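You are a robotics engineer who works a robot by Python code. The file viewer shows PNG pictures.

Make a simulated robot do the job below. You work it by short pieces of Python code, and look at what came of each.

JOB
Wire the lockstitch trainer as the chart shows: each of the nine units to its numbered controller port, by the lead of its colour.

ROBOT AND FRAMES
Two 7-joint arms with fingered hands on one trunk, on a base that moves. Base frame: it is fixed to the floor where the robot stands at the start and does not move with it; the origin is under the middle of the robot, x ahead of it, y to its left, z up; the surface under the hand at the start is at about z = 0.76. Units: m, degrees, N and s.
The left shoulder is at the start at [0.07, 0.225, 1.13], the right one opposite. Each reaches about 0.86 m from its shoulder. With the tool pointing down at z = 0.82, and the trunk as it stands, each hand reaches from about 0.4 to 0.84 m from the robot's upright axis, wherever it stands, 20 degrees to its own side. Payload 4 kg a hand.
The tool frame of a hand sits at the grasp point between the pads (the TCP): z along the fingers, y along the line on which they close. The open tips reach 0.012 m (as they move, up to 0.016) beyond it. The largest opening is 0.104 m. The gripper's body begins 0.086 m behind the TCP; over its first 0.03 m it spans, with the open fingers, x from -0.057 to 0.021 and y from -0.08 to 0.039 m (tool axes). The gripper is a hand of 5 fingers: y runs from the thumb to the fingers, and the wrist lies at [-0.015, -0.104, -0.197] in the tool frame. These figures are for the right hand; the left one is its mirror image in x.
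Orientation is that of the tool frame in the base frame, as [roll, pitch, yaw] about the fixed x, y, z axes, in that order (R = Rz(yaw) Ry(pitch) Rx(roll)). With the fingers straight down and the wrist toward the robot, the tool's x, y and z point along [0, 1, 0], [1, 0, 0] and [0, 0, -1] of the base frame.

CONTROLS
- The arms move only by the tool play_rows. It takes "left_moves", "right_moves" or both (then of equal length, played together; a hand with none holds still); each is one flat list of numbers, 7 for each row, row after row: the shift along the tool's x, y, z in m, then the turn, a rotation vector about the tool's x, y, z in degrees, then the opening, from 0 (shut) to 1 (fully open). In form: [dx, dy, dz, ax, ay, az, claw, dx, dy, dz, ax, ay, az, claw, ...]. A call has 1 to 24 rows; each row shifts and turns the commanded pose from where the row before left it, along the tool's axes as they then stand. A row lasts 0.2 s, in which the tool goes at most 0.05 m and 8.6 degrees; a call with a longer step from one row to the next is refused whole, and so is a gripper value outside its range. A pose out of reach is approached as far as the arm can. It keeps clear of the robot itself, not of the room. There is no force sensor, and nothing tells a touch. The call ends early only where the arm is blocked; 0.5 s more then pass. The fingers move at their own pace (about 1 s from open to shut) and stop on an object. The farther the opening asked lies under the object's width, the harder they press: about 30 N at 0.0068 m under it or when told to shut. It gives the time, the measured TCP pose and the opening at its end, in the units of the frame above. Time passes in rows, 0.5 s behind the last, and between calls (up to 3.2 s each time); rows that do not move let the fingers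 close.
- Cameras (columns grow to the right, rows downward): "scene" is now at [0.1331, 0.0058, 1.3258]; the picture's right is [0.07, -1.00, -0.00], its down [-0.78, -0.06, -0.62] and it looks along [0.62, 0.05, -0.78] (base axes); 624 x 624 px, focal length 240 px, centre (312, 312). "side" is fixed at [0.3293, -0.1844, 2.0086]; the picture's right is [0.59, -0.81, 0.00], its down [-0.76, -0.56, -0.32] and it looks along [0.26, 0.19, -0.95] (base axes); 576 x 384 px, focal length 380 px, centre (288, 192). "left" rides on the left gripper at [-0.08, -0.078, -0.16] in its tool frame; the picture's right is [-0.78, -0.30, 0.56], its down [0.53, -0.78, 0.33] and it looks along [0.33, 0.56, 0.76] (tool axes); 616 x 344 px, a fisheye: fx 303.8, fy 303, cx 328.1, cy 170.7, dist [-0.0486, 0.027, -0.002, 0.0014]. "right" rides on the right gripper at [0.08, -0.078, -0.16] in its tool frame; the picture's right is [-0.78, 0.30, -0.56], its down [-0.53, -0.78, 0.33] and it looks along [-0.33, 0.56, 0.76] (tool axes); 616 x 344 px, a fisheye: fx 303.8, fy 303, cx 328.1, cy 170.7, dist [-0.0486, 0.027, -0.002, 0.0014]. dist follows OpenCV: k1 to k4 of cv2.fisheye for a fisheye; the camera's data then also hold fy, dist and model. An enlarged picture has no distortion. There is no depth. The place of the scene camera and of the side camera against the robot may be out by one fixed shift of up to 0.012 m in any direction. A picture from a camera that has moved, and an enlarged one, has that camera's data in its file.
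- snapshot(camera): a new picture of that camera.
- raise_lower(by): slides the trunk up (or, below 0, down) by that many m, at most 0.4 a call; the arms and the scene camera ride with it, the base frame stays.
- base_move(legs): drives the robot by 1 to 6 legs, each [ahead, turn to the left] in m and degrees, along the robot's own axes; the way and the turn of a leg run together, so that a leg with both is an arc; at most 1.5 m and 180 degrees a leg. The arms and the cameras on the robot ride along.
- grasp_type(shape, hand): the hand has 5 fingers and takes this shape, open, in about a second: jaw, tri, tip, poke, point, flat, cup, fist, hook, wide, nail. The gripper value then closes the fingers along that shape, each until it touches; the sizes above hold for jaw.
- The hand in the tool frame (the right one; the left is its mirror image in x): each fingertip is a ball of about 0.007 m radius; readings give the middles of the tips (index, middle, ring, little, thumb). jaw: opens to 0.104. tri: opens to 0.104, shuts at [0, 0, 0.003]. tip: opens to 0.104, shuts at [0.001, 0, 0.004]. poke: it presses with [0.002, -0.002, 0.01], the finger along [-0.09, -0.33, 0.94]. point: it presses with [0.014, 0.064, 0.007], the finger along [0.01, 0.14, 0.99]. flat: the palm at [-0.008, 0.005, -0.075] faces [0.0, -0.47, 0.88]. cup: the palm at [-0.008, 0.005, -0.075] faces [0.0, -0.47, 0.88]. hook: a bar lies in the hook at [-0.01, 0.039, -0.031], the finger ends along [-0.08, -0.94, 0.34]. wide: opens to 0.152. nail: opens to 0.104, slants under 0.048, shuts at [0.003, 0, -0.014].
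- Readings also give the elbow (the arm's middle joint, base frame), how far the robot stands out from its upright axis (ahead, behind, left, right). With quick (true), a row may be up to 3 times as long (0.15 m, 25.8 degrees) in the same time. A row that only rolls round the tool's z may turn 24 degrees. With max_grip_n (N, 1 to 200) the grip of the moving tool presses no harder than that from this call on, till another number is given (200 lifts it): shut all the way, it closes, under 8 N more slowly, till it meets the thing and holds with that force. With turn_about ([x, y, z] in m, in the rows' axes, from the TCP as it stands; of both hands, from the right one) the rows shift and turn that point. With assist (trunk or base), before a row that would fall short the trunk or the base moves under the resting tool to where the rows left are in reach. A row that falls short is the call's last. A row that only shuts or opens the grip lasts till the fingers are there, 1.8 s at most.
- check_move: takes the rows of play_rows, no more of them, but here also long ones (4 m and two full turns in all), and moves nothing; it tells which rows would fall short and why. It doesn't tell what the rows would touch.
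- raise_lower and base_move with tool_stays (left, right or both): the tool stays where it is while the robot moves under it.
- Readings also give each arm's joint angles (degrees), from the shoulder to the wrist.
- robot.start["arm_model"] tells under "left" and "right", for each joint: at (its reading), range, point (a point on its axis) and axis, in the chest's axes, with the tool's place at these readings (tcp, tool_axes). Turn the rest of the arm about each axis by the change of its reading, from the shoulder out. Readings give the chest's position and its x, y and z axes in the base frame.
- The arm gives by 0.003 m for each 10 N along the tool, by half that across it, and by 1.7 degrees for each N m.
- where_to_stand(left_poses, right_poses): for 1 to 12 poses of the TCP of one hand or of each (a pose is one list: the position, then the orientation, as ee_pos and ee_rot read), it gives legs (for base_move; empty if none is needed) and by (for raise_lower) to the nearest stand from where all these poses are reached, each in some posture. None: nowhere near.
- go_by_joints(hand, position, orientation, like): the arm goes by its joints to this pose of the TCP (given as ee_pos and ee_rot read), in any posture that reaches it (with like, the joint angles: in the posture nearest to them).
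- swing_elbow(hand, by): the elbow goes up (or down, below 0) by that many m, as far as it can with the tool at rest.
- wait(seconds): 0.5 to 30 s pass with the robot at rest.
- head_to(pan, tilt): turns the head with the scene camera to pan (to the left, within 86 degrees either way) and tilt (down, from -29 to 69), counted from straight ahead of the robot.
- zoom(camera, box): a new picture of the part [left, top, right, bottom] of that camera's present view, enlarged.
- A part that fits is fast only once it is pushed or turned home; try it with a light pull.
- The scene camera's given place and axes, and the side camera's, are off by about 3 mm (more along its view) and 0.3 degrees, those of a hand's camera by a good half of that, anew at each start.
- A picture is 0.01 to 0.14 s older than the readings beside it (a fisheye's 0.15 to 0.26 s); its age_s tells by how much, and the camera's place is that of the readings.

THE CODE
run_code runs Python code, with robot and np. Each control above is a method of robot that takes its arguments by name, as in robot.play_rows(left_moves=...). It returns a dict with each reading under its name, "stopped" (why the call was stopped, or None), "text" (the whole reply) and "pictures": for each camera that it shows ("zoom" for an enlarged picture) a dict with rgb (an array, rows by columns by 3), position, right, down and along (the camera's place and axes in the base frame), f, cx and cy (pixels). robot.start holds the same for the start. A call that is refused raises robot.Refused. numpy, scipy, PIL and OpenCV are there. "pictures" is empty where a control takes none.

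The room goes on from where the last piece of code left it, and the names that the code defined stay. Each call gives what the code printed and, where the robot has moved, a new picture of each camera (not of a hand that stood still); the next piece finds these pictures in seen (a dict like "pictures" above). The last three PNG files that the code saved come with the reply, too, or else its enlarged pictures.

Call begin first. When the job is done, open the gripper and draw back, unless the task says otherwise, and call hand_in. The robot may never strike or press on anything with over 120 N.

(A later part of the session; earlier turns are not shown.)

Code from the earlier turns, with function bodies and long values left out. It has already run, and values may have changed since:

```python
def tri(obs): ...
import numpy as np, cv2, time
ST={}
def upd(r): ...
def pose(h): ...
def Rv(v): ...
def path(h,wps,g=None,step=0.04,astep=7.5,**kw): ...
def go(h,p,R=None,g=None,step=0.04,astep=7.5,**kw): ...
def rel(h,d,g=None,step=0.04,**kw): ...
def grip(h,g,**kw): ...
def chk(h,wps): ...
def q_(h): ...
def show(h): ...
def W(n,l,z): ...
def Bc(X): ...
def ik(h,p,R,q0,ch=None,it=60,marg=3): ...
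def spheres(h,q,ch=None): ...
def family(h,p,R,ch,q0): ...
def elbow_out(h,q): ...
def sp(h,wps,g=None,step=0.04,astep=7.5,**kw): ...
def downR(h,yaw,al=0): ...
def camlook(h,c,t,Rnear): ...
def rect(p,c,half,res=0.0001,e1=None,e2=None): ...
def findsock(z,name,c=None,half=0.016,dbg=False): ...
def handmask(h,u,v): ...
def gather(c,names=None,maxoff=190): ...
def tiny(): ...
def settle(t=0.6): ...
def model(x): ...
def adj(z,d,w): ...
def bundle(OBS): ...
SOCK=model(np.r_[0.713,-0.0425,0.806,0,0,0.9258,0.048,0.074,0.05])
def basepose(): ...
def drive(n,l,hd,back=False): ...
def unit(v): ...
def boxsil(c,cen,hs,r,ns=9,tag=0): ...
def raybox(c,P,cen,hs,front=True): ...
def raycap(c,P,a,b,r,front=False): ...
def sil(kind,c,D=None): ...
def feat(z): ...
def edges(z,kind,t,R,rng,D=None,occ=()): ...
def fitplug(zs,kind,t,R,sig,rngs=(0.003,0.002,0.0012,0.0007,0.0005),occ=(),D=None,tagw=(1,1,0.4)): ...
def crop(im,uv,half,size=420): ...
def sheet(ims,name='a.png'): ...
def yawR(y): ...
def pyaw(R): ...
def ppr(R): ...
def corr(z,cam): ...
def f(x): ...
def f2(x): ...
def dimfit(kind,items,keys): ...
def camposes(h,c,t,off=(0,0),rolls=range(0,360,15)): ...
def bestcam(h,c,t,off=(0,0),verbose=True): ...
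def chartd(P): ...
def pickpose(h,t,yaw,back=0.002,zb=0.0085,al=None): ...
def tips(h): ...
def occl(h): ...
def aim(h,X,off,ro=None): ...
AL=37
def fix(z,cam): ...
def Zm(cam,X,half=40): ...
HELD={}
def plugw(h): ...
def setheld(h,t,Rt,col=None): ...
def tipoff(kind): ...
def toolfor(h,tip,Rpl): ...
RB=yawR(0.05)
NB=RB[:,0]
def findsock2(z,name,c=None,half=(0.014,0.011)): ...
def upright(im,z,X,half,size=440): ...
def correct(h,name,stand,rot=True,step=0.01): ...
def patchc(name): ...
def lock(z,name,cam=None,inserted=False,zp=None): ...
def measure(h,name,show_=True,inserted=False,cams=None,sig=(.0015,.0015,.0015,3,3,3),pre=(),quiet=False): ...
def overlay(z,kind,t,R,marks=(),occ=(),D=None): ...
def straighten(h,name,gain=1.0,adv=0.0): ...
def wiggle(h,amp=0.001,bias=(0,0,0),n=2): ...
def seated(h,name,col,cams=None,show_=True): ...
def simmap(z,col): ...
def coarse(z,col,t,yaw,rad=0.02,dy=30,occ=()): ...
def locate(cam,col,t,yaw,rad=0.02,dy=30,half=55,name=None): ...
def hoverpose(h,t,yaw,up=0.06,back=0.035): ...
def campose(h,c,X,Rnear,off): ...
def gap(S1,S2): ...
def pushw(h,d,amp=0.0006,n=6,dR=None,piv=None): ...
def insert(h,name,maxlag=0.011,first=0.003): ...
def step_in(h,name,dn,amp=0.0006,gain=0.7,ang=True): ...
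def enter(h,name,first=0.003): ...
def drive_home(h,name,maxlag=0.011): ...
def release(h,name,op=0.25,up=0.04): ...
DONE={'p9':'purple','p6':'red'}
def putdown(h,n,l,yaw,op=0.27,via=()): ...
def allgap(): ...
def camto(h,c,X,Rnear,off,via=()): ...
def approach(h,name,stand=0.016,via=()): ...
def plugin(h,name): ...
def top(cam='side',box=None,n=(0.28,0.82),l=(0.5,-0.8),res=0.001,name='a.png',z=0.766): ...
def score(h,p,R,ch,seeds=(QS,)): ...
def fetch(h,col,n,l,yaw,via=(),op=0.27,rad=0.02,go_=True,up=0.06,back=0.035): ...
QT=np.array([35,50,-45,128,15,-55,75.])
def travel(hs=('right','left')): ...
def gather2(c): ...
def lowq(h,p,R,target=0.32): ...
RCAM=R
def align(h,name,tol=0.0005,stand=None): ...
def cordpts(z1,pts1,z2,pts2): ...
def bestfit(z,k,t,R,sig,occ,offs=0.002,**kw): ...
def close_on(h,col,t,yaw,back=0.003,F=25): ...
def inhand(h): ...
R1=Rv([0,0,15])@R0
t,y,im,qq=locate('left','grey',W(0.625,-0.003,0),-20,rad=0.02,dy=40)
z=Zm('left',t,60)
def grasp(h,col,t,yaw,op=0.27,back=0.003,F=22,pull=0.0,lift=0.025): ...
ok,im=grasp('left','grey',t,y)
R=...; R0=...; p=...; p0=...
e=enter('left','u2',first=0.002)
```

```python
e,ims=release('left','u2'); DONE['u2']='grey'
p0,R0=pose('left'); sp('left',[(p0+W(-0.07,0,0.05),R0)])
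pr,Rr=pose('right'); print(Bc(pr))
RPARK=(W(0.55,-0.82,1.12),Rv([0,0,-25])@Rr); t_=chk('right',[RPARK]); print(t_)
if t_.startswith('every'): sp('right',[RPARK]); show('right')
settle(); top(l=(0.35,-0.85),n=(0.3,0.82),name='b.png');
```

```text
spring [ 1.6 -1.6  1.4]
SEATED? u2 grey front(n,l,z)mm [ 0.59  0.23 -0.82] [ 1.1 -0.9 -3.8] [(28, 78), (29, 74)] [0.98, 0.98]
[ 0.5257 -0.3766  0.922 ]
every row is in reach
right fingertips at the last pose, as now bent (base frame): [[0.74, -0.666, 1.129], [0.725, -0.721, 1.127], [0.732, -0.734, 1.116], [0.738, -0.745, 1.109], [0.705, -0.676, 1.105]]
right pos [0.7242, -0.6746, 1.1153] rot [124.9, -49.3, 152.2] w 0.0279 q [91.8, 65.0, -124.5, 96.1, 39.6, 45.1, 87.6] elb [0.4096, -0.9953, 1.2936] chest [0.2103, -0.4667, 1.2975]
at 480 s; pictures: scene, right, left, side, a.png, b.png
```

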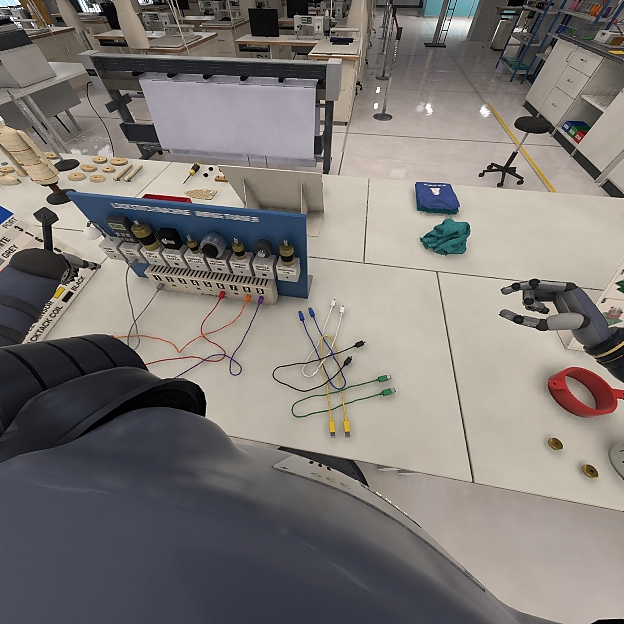

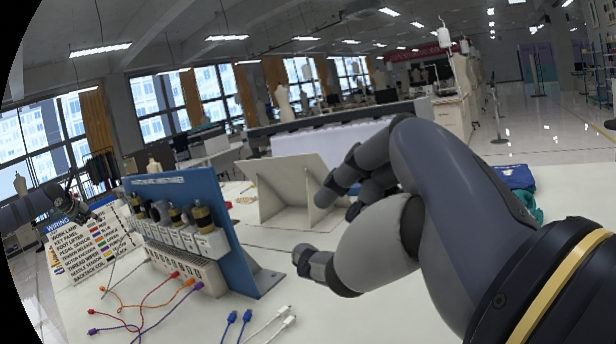

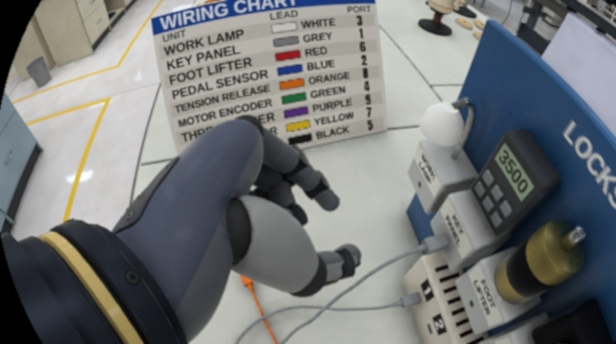

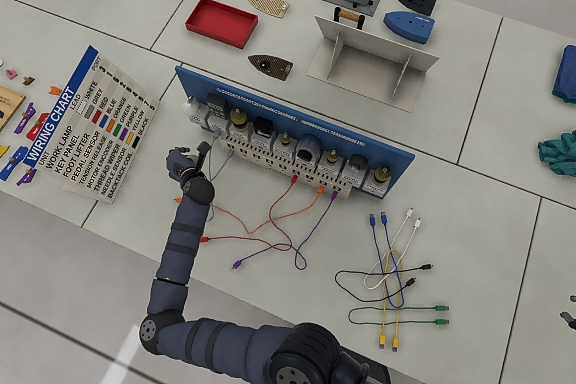

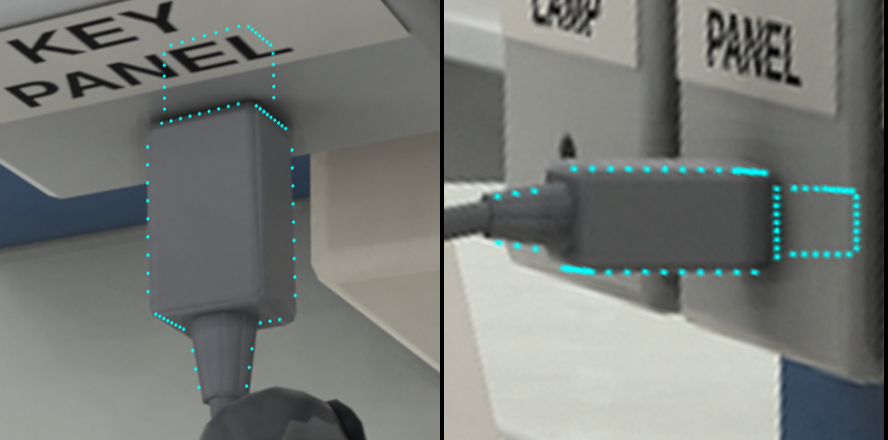

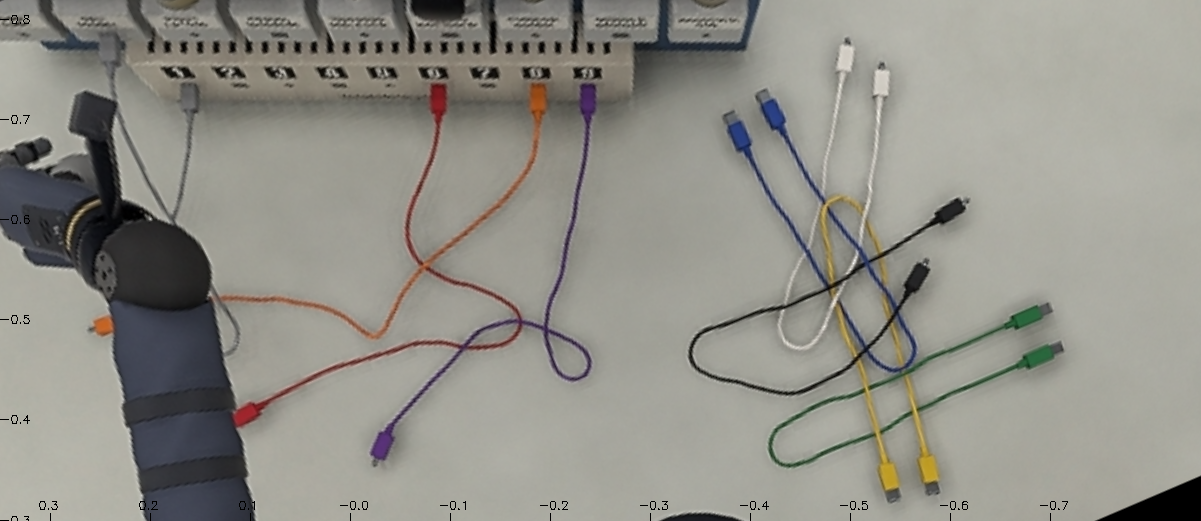

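```python
p,R=hoverpose('left',W(0.545,-0.565,0),-30,0.07,0.045); print(lowq('left',p,R))
wp=[(W(0.52,-0.1,1.0),downR('left',-40,30)),(W(0.50,-0.45,0.95),downR('left',-40,AL)),(p,R)]
print(chk('left',wp))
ok,t,y=fetch('left','black',0.545,-0.565,-30,via=wp[:2],go_=False,up=0.07,back=0.045); show('left'); print(allgap())
```

```text
[   1.9782   11.2839  -59.2383  106.1587  -43.4357 -100.6058  140.5439]
left hand would fall short: row 2, 3 (row 2: joint 4 at its end (1 is at the shoulder); short by 0.283 m and 5.0 degrees; another posture of the arm reaches the last pose; with assist the robot looks for a place from which the rows are in reach)
left fingertips at the last pose, as now bent (base frame): [[0.619, -0.394, 0.843], [0.575, -0.406, 0.878], [0.557, -0.404, 0.876], [0.545, -0.401, 0.874], [0.606, -0.433, 0.844]]
Traceback (most recent call last):
  File "code95", line 5, in <module>
    ok,t,y=fetch('left','black',0.545,-0.565,-30,via=wp[:2],go_=False,up=0.07,back=0.045); show('left'); print(allgap())
           ~~~~~^^^^^^^^^^^^^^^^^^^^^^^^^^^^^^^^^^^^^^^^^^^^^^^^^^^^^^^^^^^^^^^^^^^^^^^^^
  File "code68", line 3, in fetch
    t0=W(n,l,TZ+0.006); p,R=hoverpose(h,t0,yaw,up,back); sp(h,list(via)+[(p,R)],g=op); settle()
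                                                         ~~^^^^^^^^^^^^^^^^^^^^^^^^^^
  File "code24", line 4, in sp
    if not t.startswith('every'): raise RuntimeError(t.split('\n')[0])
                                  ^^^^^^^^^^^^^^^^^^^^^^^^^^^^^^^^^^^^
RuntimeError: left hand would fall short: row 2, 3 (row 2: joint 4 at its end (1 is at the shoulder); short by 0.283 m and 5.0 degrees; another posture of the arm reaches the last pose; with assist the robot looks for a place from which the rows are in reach)
at 480 s; pictures: scene, side
```

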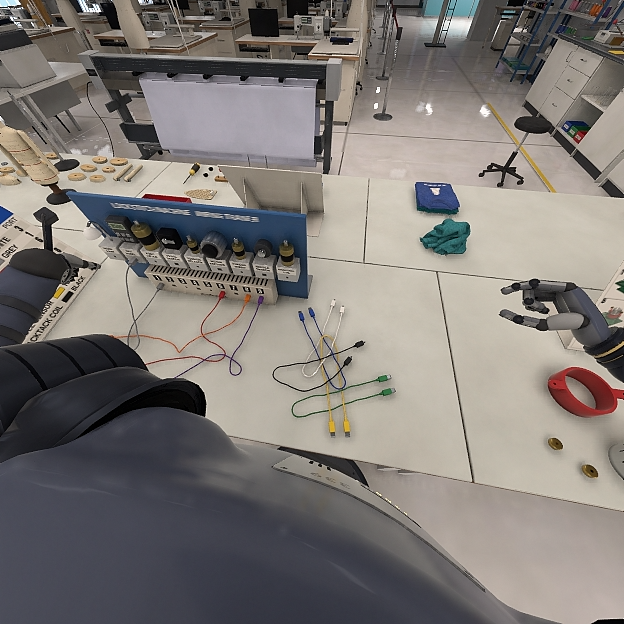

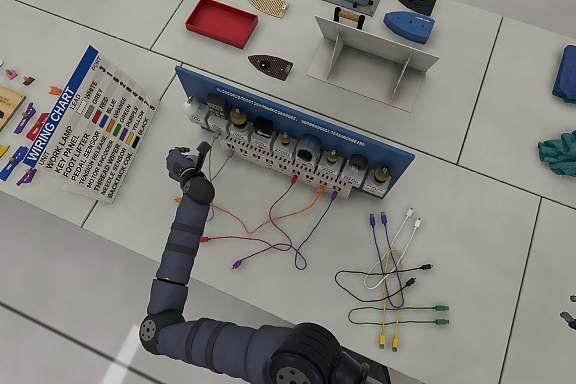

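```python
wp=[(W(0.55,0.0,0.92),downR('left',-30,AL)),(W(0.55,-0.2,0.88),downR('left',-40,AL)),(W(0.53,-0.45,0.87),downR('left',-40,AL))]
print(chk('left',wp+[(p,R)]))
ok,t,y=fetch('left','black',0.545,-0.565,-30,via=wp,go_=False,up=0.07,back=0.045); show('left'); print(allgap())
```

```text
every row is in reach
left fingertips at the last pose, as now bent (base frame): [[0.619, -0.394, 0.843], [0.575, -0.406, 0.878], [0.557, -0.404, 0.876], [0.545, -0.401, 0.874], [0.606, -0.433, 0.843]]
locate black score 0.56 [ 0.5348 -0.5609  0.7682] [-32.   -0.5  -0.2] [(43, 63)]
stop after locate
left pos [0.6072, -0.4139, 0.8445] rot [-179.8, 36.9, 163.2] w 0.0258 q [-8.7, 3.6, -47.6, 106.8, -53.9, -90.8, 131.3] elb [0.2553, -0.2401, 0.9648] chest [0.2102, -0.4685, 1.2973]
0.2146930948719834
at 486 s; pictures: scene, left, side, a.png
```

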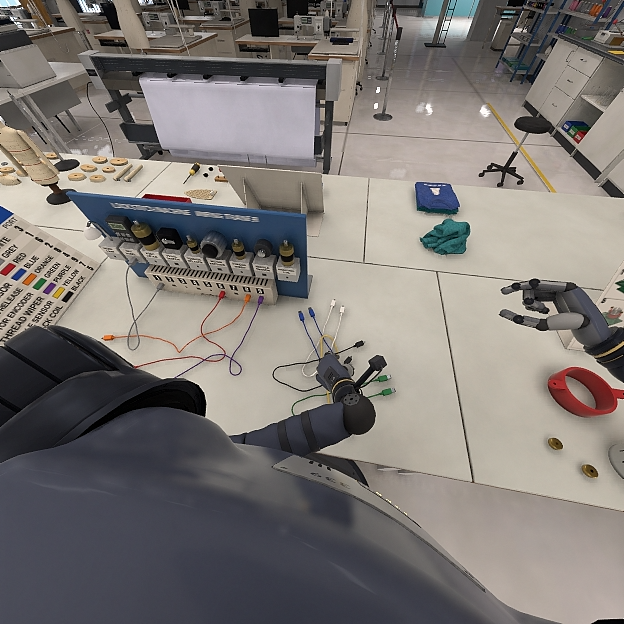

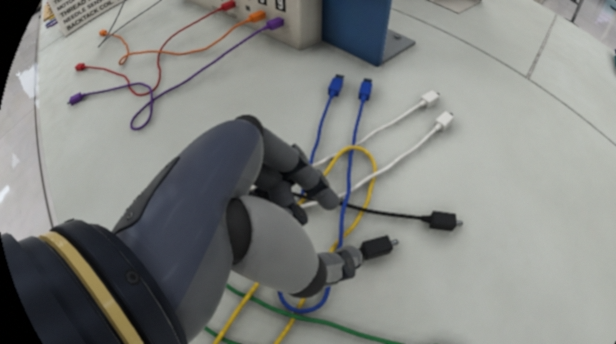

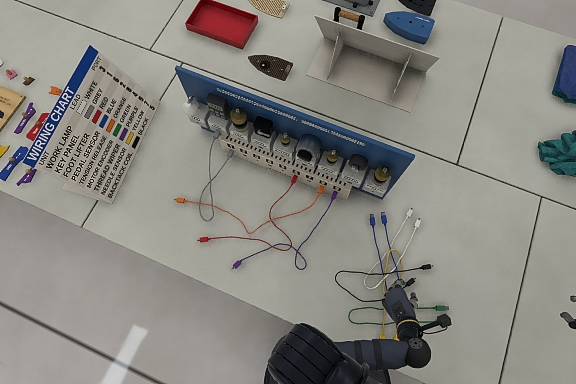

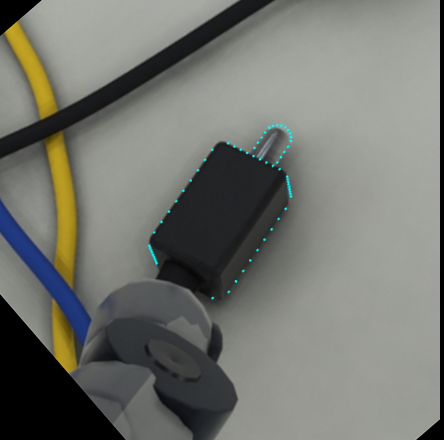

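```python
ok,im=grasp('left','black',t,y); print(ok); sheet([im]); assert ok
p0,R0=pose('left')
sp('left',[(p0+[0,0,0.08],R0),(W(0.56,-0.3,0.88),downR('left',-20,AL)),(W(0.58,-0.04,0.88),downR('left',0,AL))],step=0.02); settle()
top(l=(0.15,-0.85),n=(0.3,0.82),name='b.png');
```

```text
refit [ 1.1 -0.7 -0. ] [-32.6  -0.3  -0. ] [(34, 49)]
 held w 0.0086 inhand [-3.1 -1.7  7.1] [-34.3  -2.2  -0.2] [(47, 50)]
  w1 0.0094 [-0.0014, 0.0108, 0.0053] [-0.0015, -0.0145, 0.0031]
True
at 501 s; pictures: scene, left, side, a.png, b.png
```

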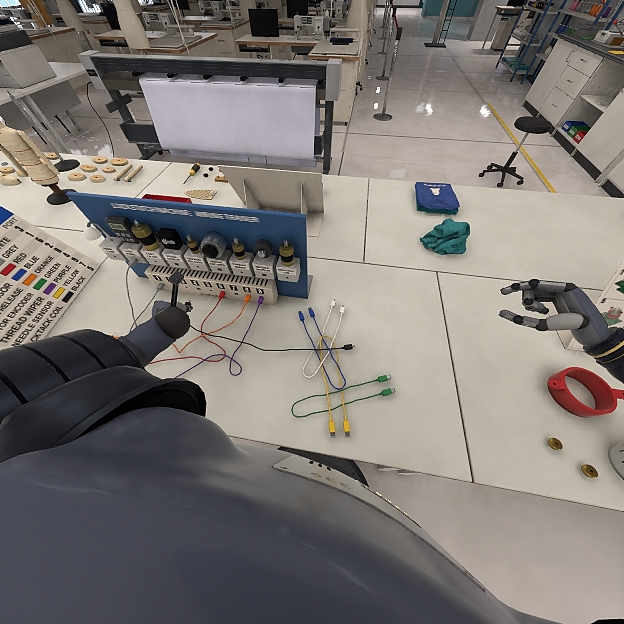

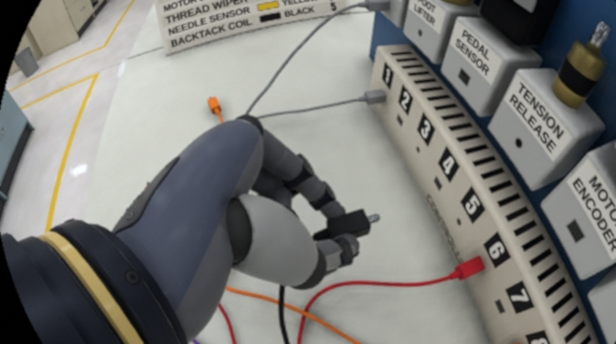

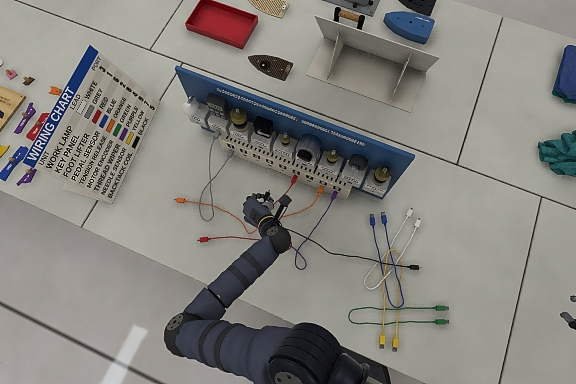

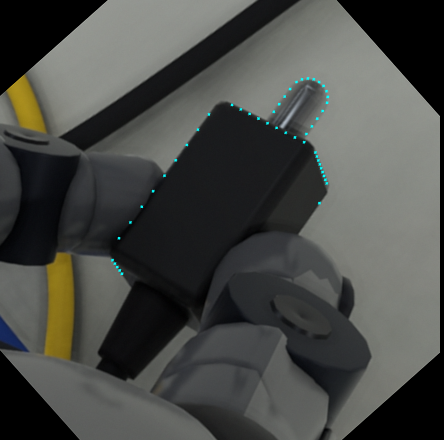

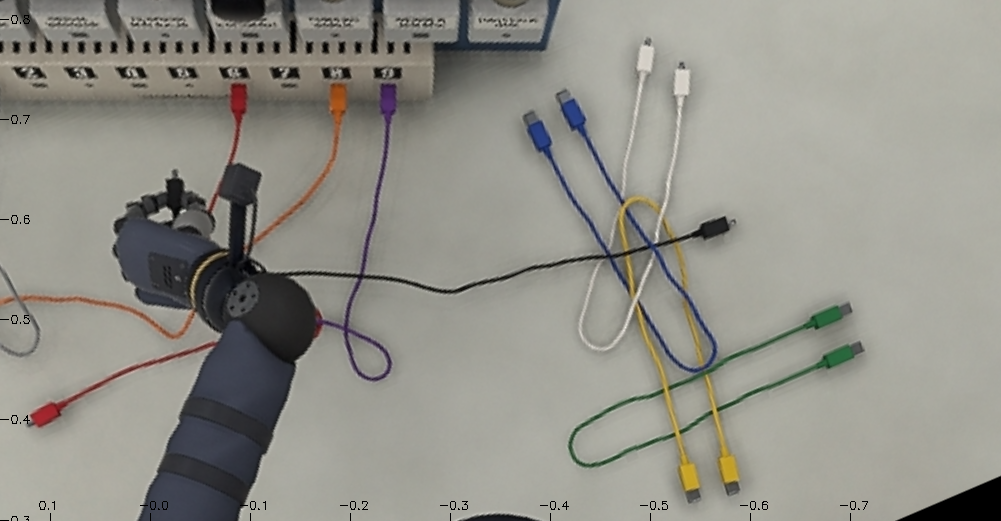

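```python
p0,R0=pose('left'); sp('left',[(W(0.55,0.10,0.90),R0)],step=0.015); settle(); print(ST['left_grip_width'])
top(l=(0.15,-0.85),n=(0.3,0.82),name='b.png');
```

```text
0.0096
at 507 s; pictures: scene, left, side, b.png
```

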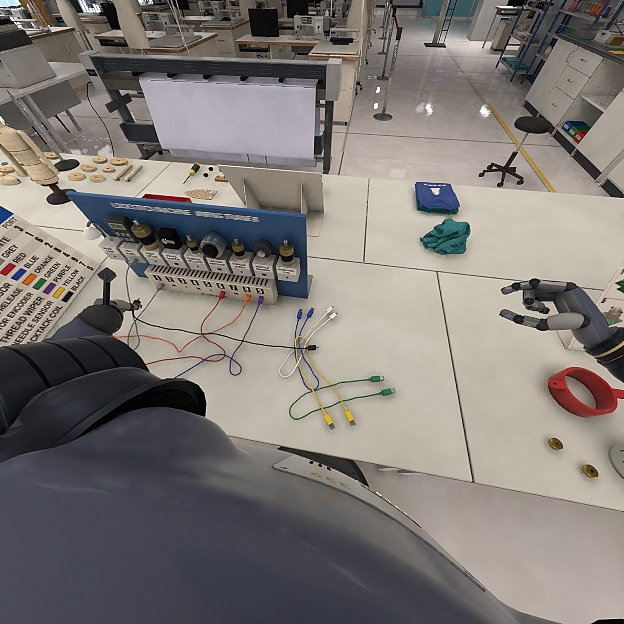

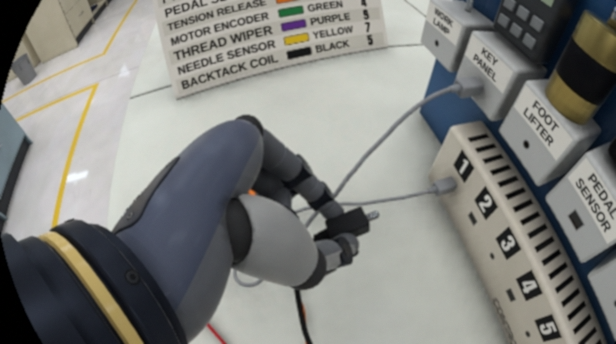

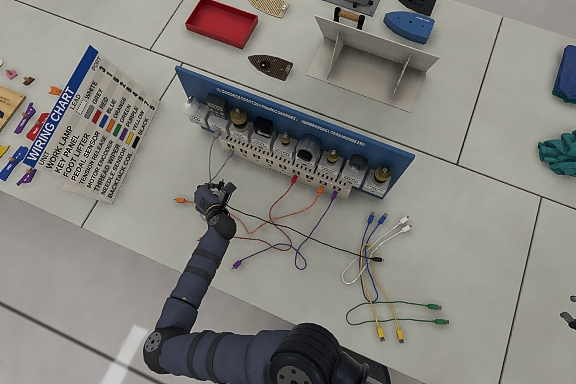

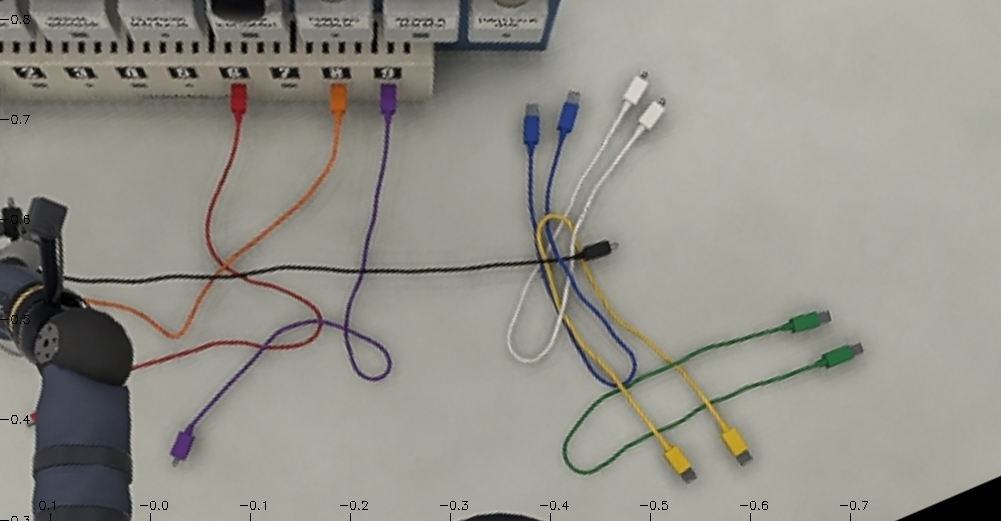

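```python
z1=Zm('scene',W(0.56,-0.42,0.768),52); z2=Zm('side',W(0.56,-0.42,0.768),32); sheet([z1['rgb'],z2['rgb']])
```

```text
at 507 s; pictures: a.png
```

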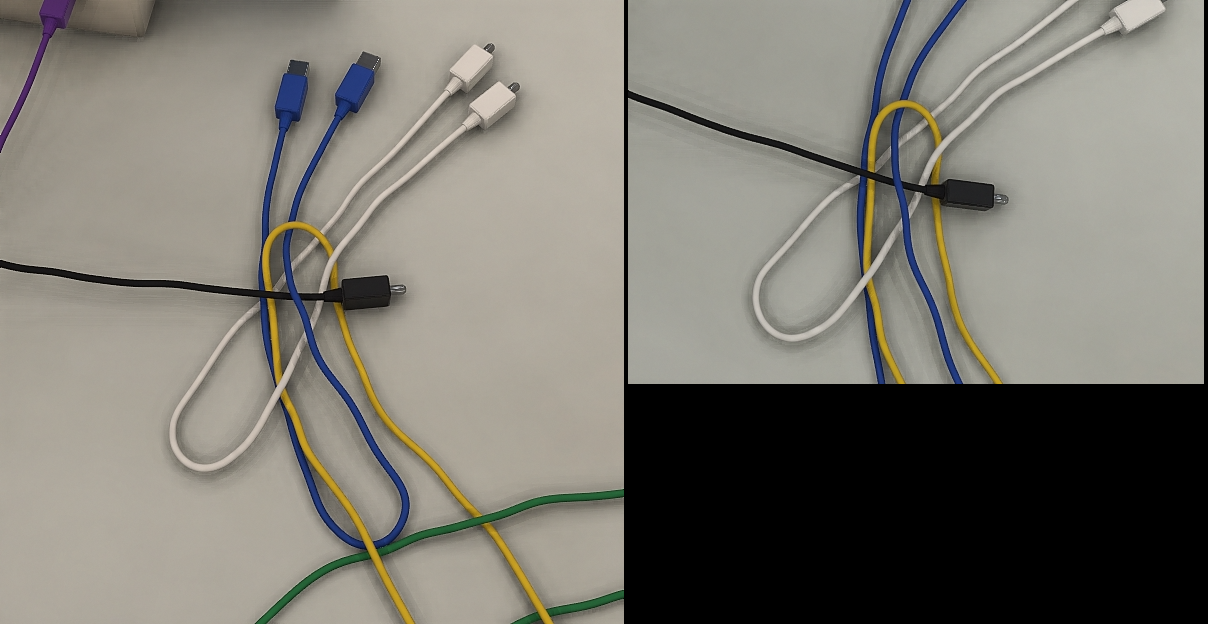

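```python
p0,R0=pose('left'); sp('left',[(W(0.58,0.0,0.92),R0)],step=0.02)
upd(robot.raise_lower(by=0.13))
sp('left',[(W(0.60,-0.03,1.14),downR('left',0,AL))],step=0.015); settle()
sp('left',[(W(0.60,-0.03,1.20),downR('left',0,AL))],step=0.015); settle(); show('left')
z1=Zm('scene',W(0.56,-0.38,0.79),60); z2=Zm('right',W(0.56,-0.38,0.79),60); sheet([z1['rgb'],z2['rgb']])
```

```text
left pos [0.5897, 0.1065, 1.1983] rot [-179.9, 36.9, -167.0] w 0.0095 q [-38.1, 50.8, 43.5, 130.0, 16.9, -91.5, 119.9] elb [0.192, 0.0207, 1.2644] chest [0.2092, -0.4674, 1.4289]
at 516 s; pictures: scene, right, left, side, a.png
```

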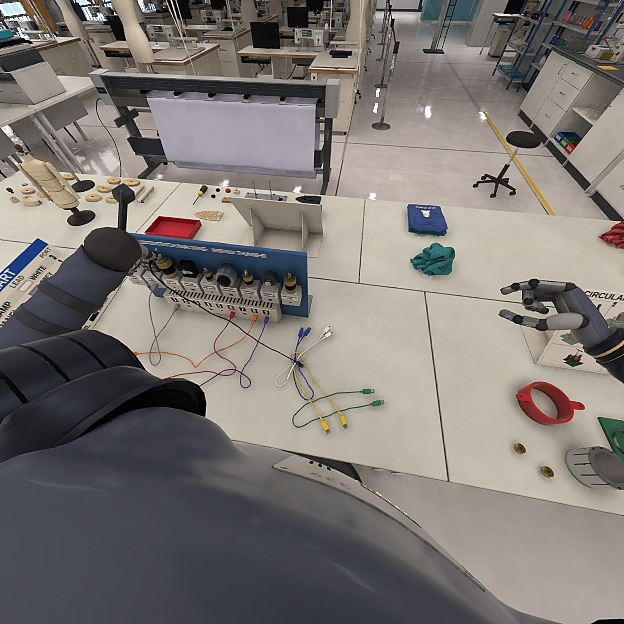

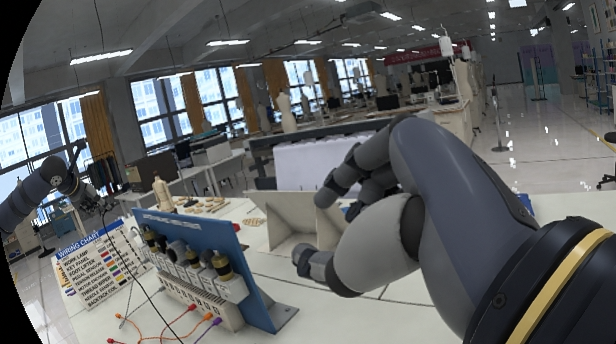

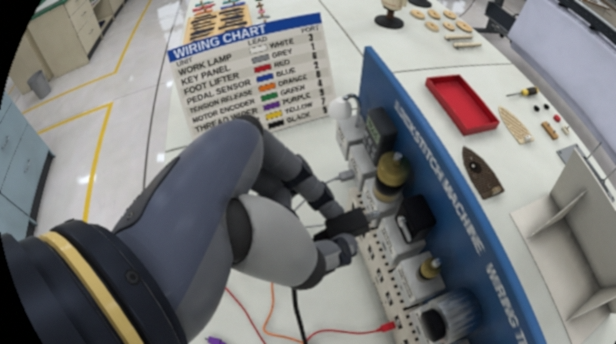

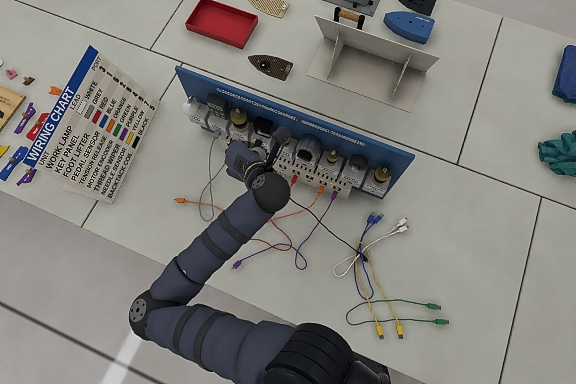

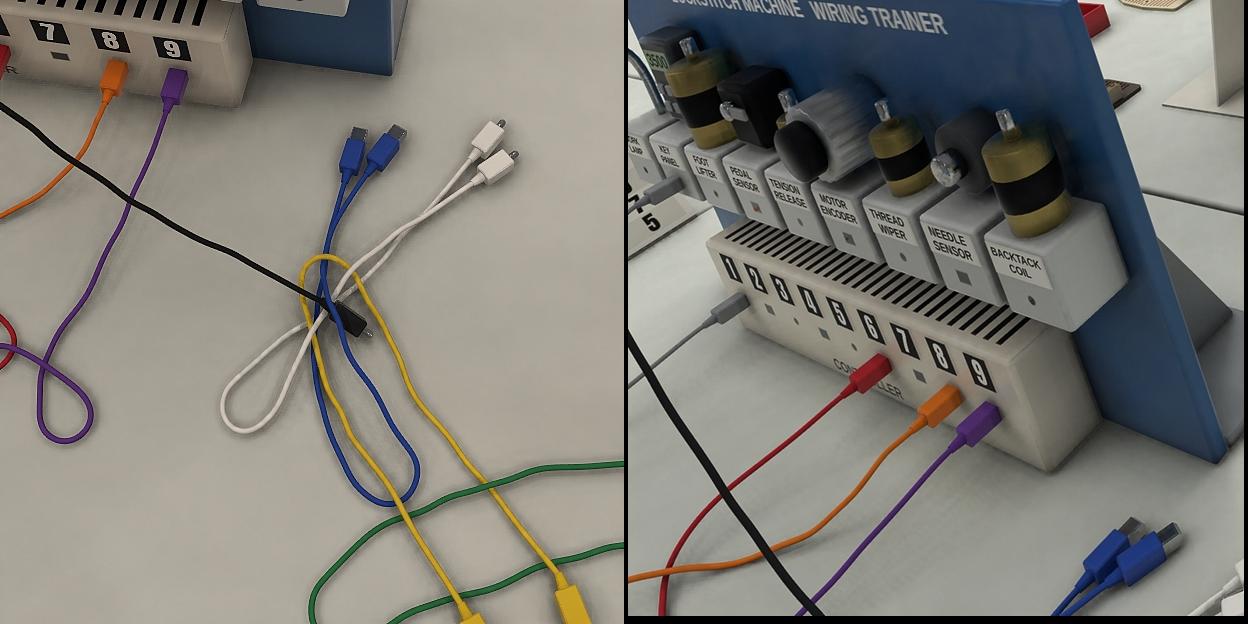

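```python
p0,R0=pose('left')
sp('left',[(W(0.60,-0.08,1.27),R0)],step=0.015); p1=pose('left')[0]
path('left',[(p1+W(0,0,-0.03),R0),(p1+W(0,0.0,0.0),R0)]*3,step=0.04); settle(1.0); show('left')
z1=Zm('scene',W(0.56,-0.36,0.79),60); z2=Zm('side',W(0.56,-0.36,0.79),45); sheet([z1['rgb'],z2['rgb']])
```

```text
left pos [0.6034, 0.0577, 1.2688] rot [-179.9, 36.9, -167.0] w 0.0096 q [-29.2, 61.3, 42.6, 136.9, 25.3, -108.5, 124.6] elb [0.2413, 0.0491, 1.294] chest [0.2092, -0.468, 1.4291]
at 520 s; pictures: scene, left, side, a.png
```

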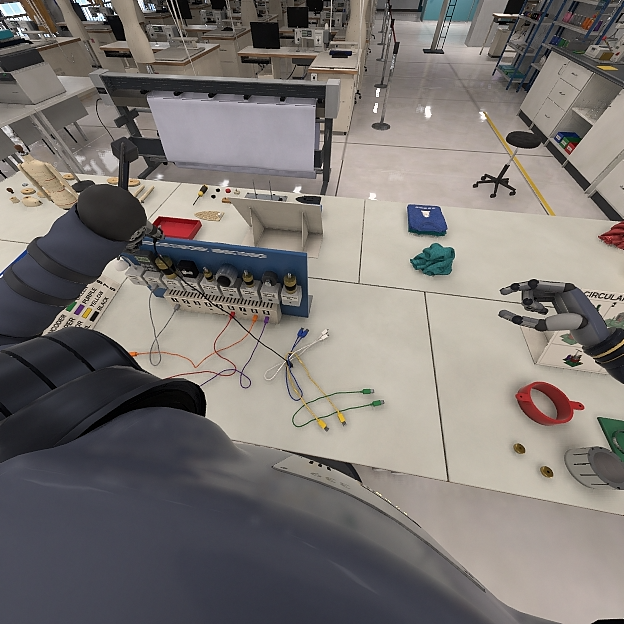

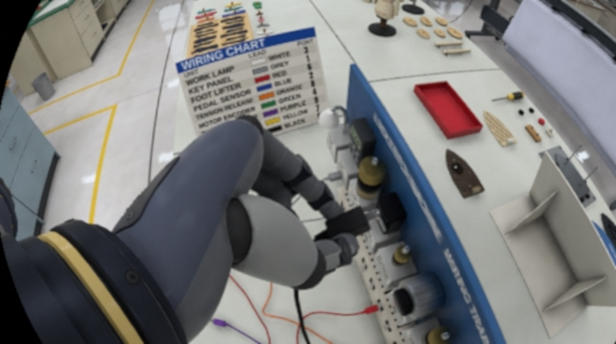

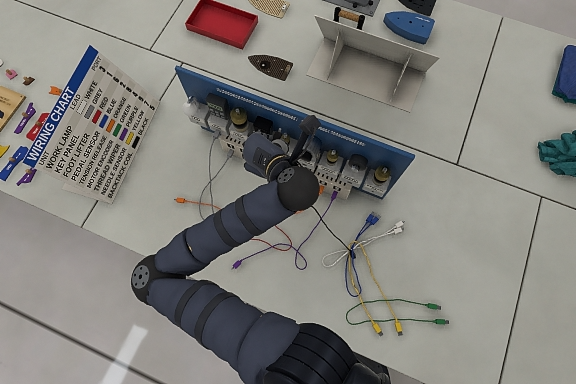

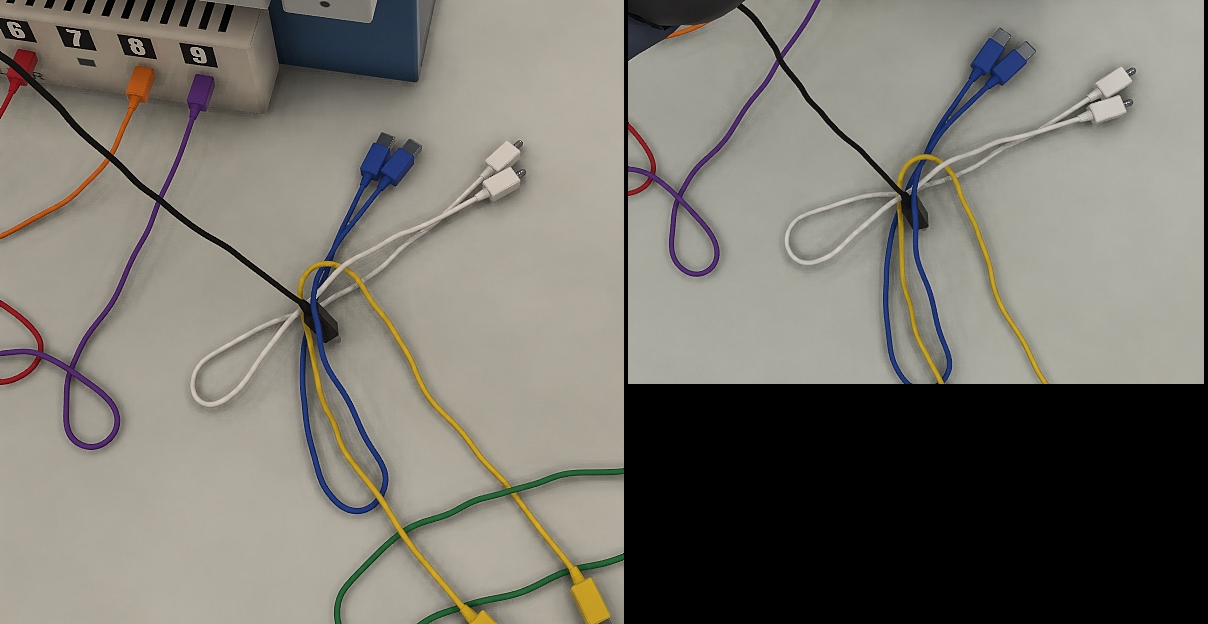

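```python
X,e_=tri([(z1,320,322),(z2,287,212)]); print('plug',Bc(X),e_)
p0,R0=pose('left'); tw,Rw=plugw('left'); Lc=np.linalg.norm(tw-0.025*Rw[:,0]-X); print(Lc)
b=Bc(X); wp=[(W(0.60,-0.2,1.30),downR('left',-45,25)),(W(0.60,b[1]-0.03,b[2]+Lc-0.005),downR('left',-85,20))]
t_=chk('left',wp); print(t_)
q,ok=ik('left',*wp[-1],QT); print(q,ok,gap(np.vstack([spheres('left',q),np.r_[wp[-1][0],.03]]),np.vstack([spheres('right',q_('right')),np.r_[pose('right')[0],.03]])))
if t_.startswith('every'):
    path('left',wp,step=0.02,astep=5); settle(1.0); show('left')
z1=Zm('scene',W(0.56,-0.36,0.79),60); z2=Zm('right',W(0.56,-0.36,0.79),60); sheet([z1['rgb'],z2['rgb']])
```

```text
plug [ 0.5477 -0.3667  0.7975] [0.003 0.003]
0.5496393916689821
every row is in reach
left fingertips at the last pose, as now bent (base frame): [[0.685, -0.249, 1.341], [0.663, -0.224, 1.396], [0.656, -0.208, 1.397], [0.65, -0.196, 1.397], [0.661, -0.256, 1.342]]
[ 57.2366  63.0092 -29.7568 135.5569  64.9517 -98.4391  82.4327] True 0.37772697405154976
left pos [0.6739, -0.2493, 1.3433] rot [179.9, 20.2, 108.1] w 0.0088 q [-30.7, 109.7, 45.5, 136.1, 74.6, -64.4, 94.9] elb [0.3767, 0.0555, 1.5338] chest [0.21, -0.4689, 1.4333]
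at 528 s; pictures: scene, left, side, a.png
```

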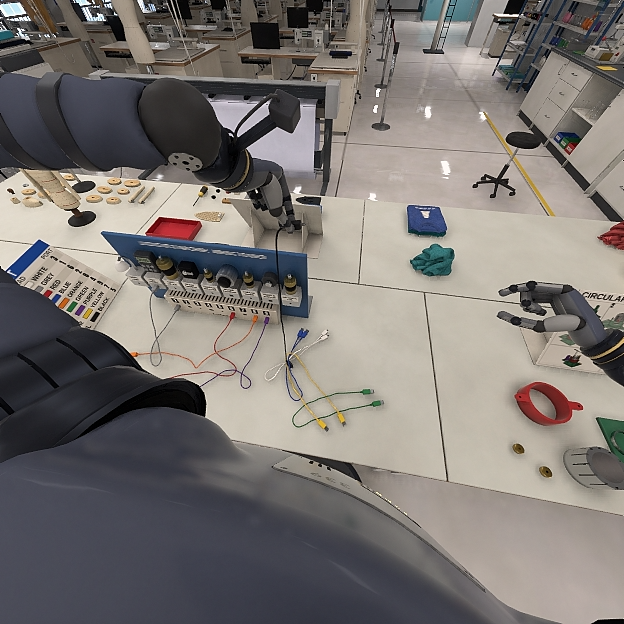

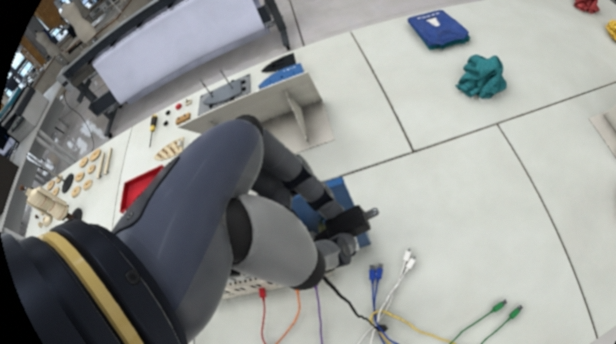

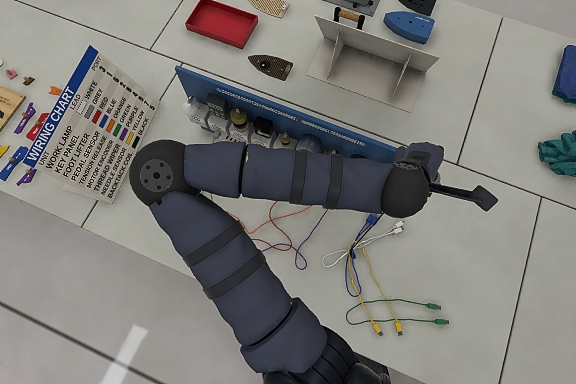

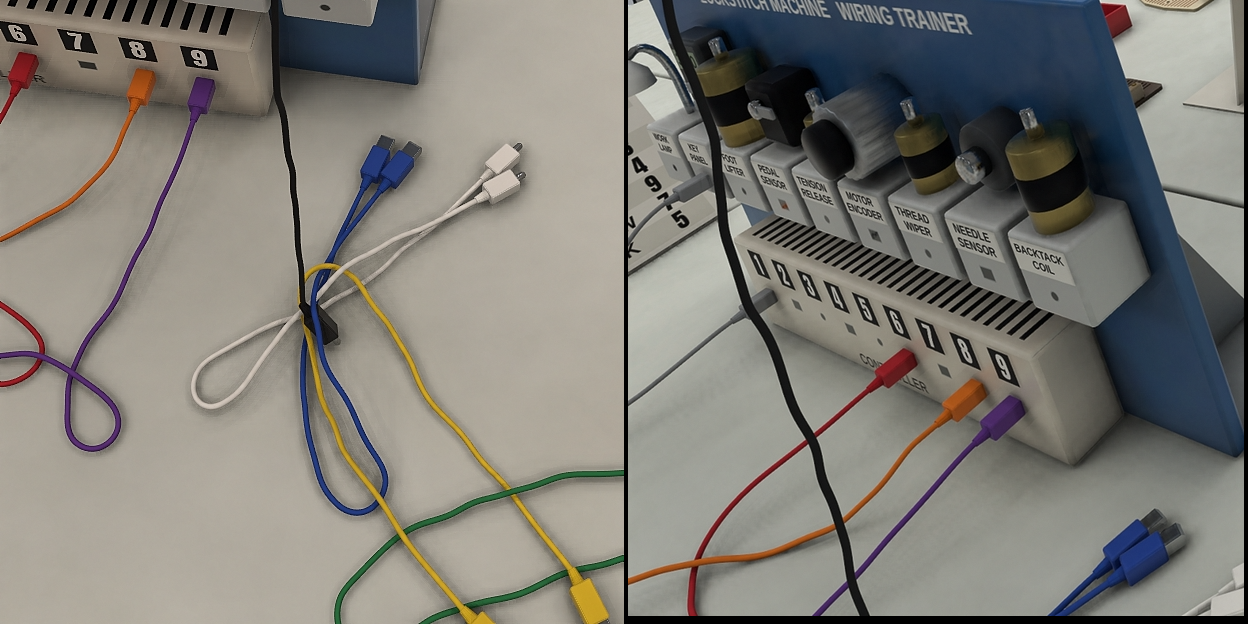

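```python
p0,R0=pose('left')
wp=[(p0+W(0,0,0.035),R0),(p0+W(0,0,-0.01),R0)]*2+[(p0+W(0,0.04,0.03),R0),(p0+W(0,-0.04,0.03),R0)]*2+[(p0+W(0,0,0.03),R0)]
print(chk('left',wp[:1]+wp[4:6])[:60])
path('left',wp,step=0.09,quick=True); settle(1.5); show('left')
z1=Zm('scene',W(0.56,-0.36,0.80),52); sheet([z1['rgb']])
```

```text
every row is in reach
left fingertips at the last pose, as n
left pos [0.6737, -0.2506, 1.3727] rot [179.9, 20.1, 108.1] w 0.0088 q [-26.2, 111.7, 46.1, 133.6, 80.9, -65.7, 92.1] elb [0.3763, 0.0538, 1.5497] chest [0.2086, -0.4666, 1.4331]
at 532 s; pictures: scene, left, side, a.png
```

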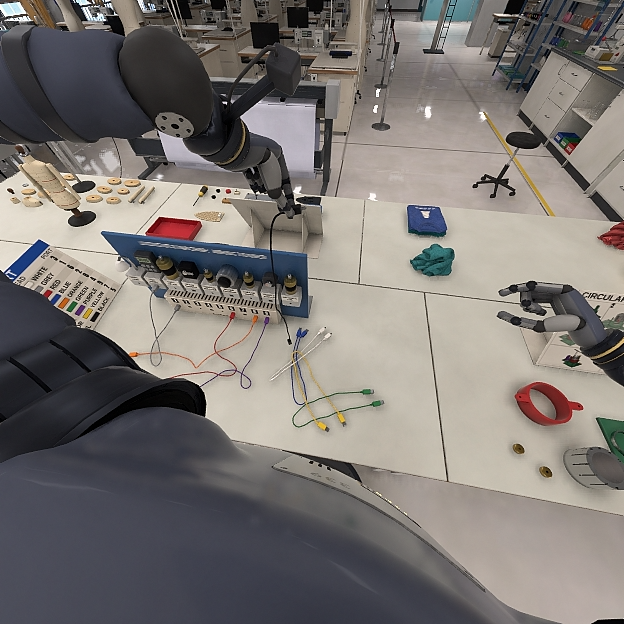

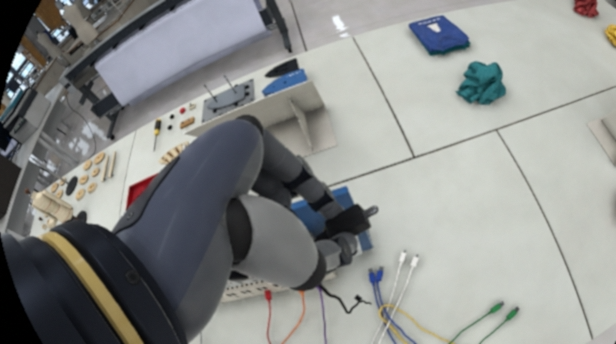

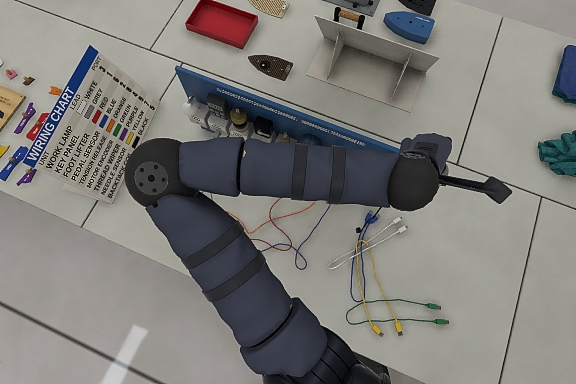

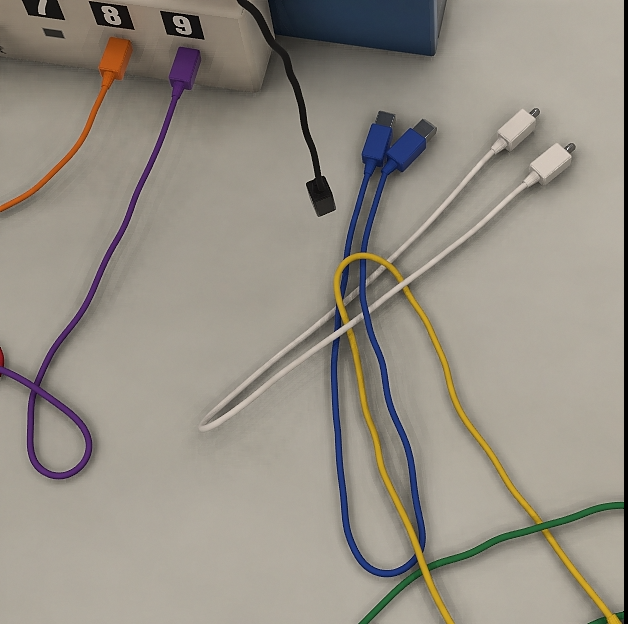

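```python
z2=Zm('side',W(0.56,-0.36,0.80),40); 
p0,R0=pose('left')
wp=[(W(0.60,-0.33,1.36),downR('left',-75,22)),(W(0.60,-0.31,1.30),downR('left',-70,22)),(W(0.60,-0.2,1.24),downR('left',-45,25)),(W(0.58,-0.05,1.14),downR('left',-10,33)),(W(0.54,0.03,1.03),downR('left',0,AL))]
print(chk('left',wp)[:300])
sp('left',wp[:1],step=0.012,astep=4); settle(2.0)
sp('left',wp[1:],step=0.015,astep=4); settle(); show('left')
upd(robot.raise_lower(by=-0.12)); show('left')
top(l=(0.35,-0.85),n=(0.3,0.82),name='b.png');
```

```text
every row is in reach
left fingertips at the last pose, as now bent (base frame): [[0.521, 0.164, 1.03], [0.48, 0.14, 1.074], [0.462, 0.135, 1.07], [0.45, 0.132, 1.067], [0.525, 0.14, 1.03]]
left pos [0.521, 0.1494, 1.0301] rot [-179.8, 37.2, -166.7] w 0.0093 q [-41.6, 28.5, 36.4, 113.3, -0.7, -58.9, 115.3] elb [0.1207, -0.0721, 1.2026] chest [0.2096, -0.4686, 1.4274]
left pos [0.5218, 0.1509, 0.9105] rot [-179.7, 37.2, -166.8] w 0.0092 q [-41.5, 28.7, 36.0, 112.9, -0.9, -58.7, 115.7] elb [0.1228, -0.0713, 1.0859] chest [0.2093, -0.4671, 1.311]
at 550 s; pictures: scene, right, left, side, b.png
```

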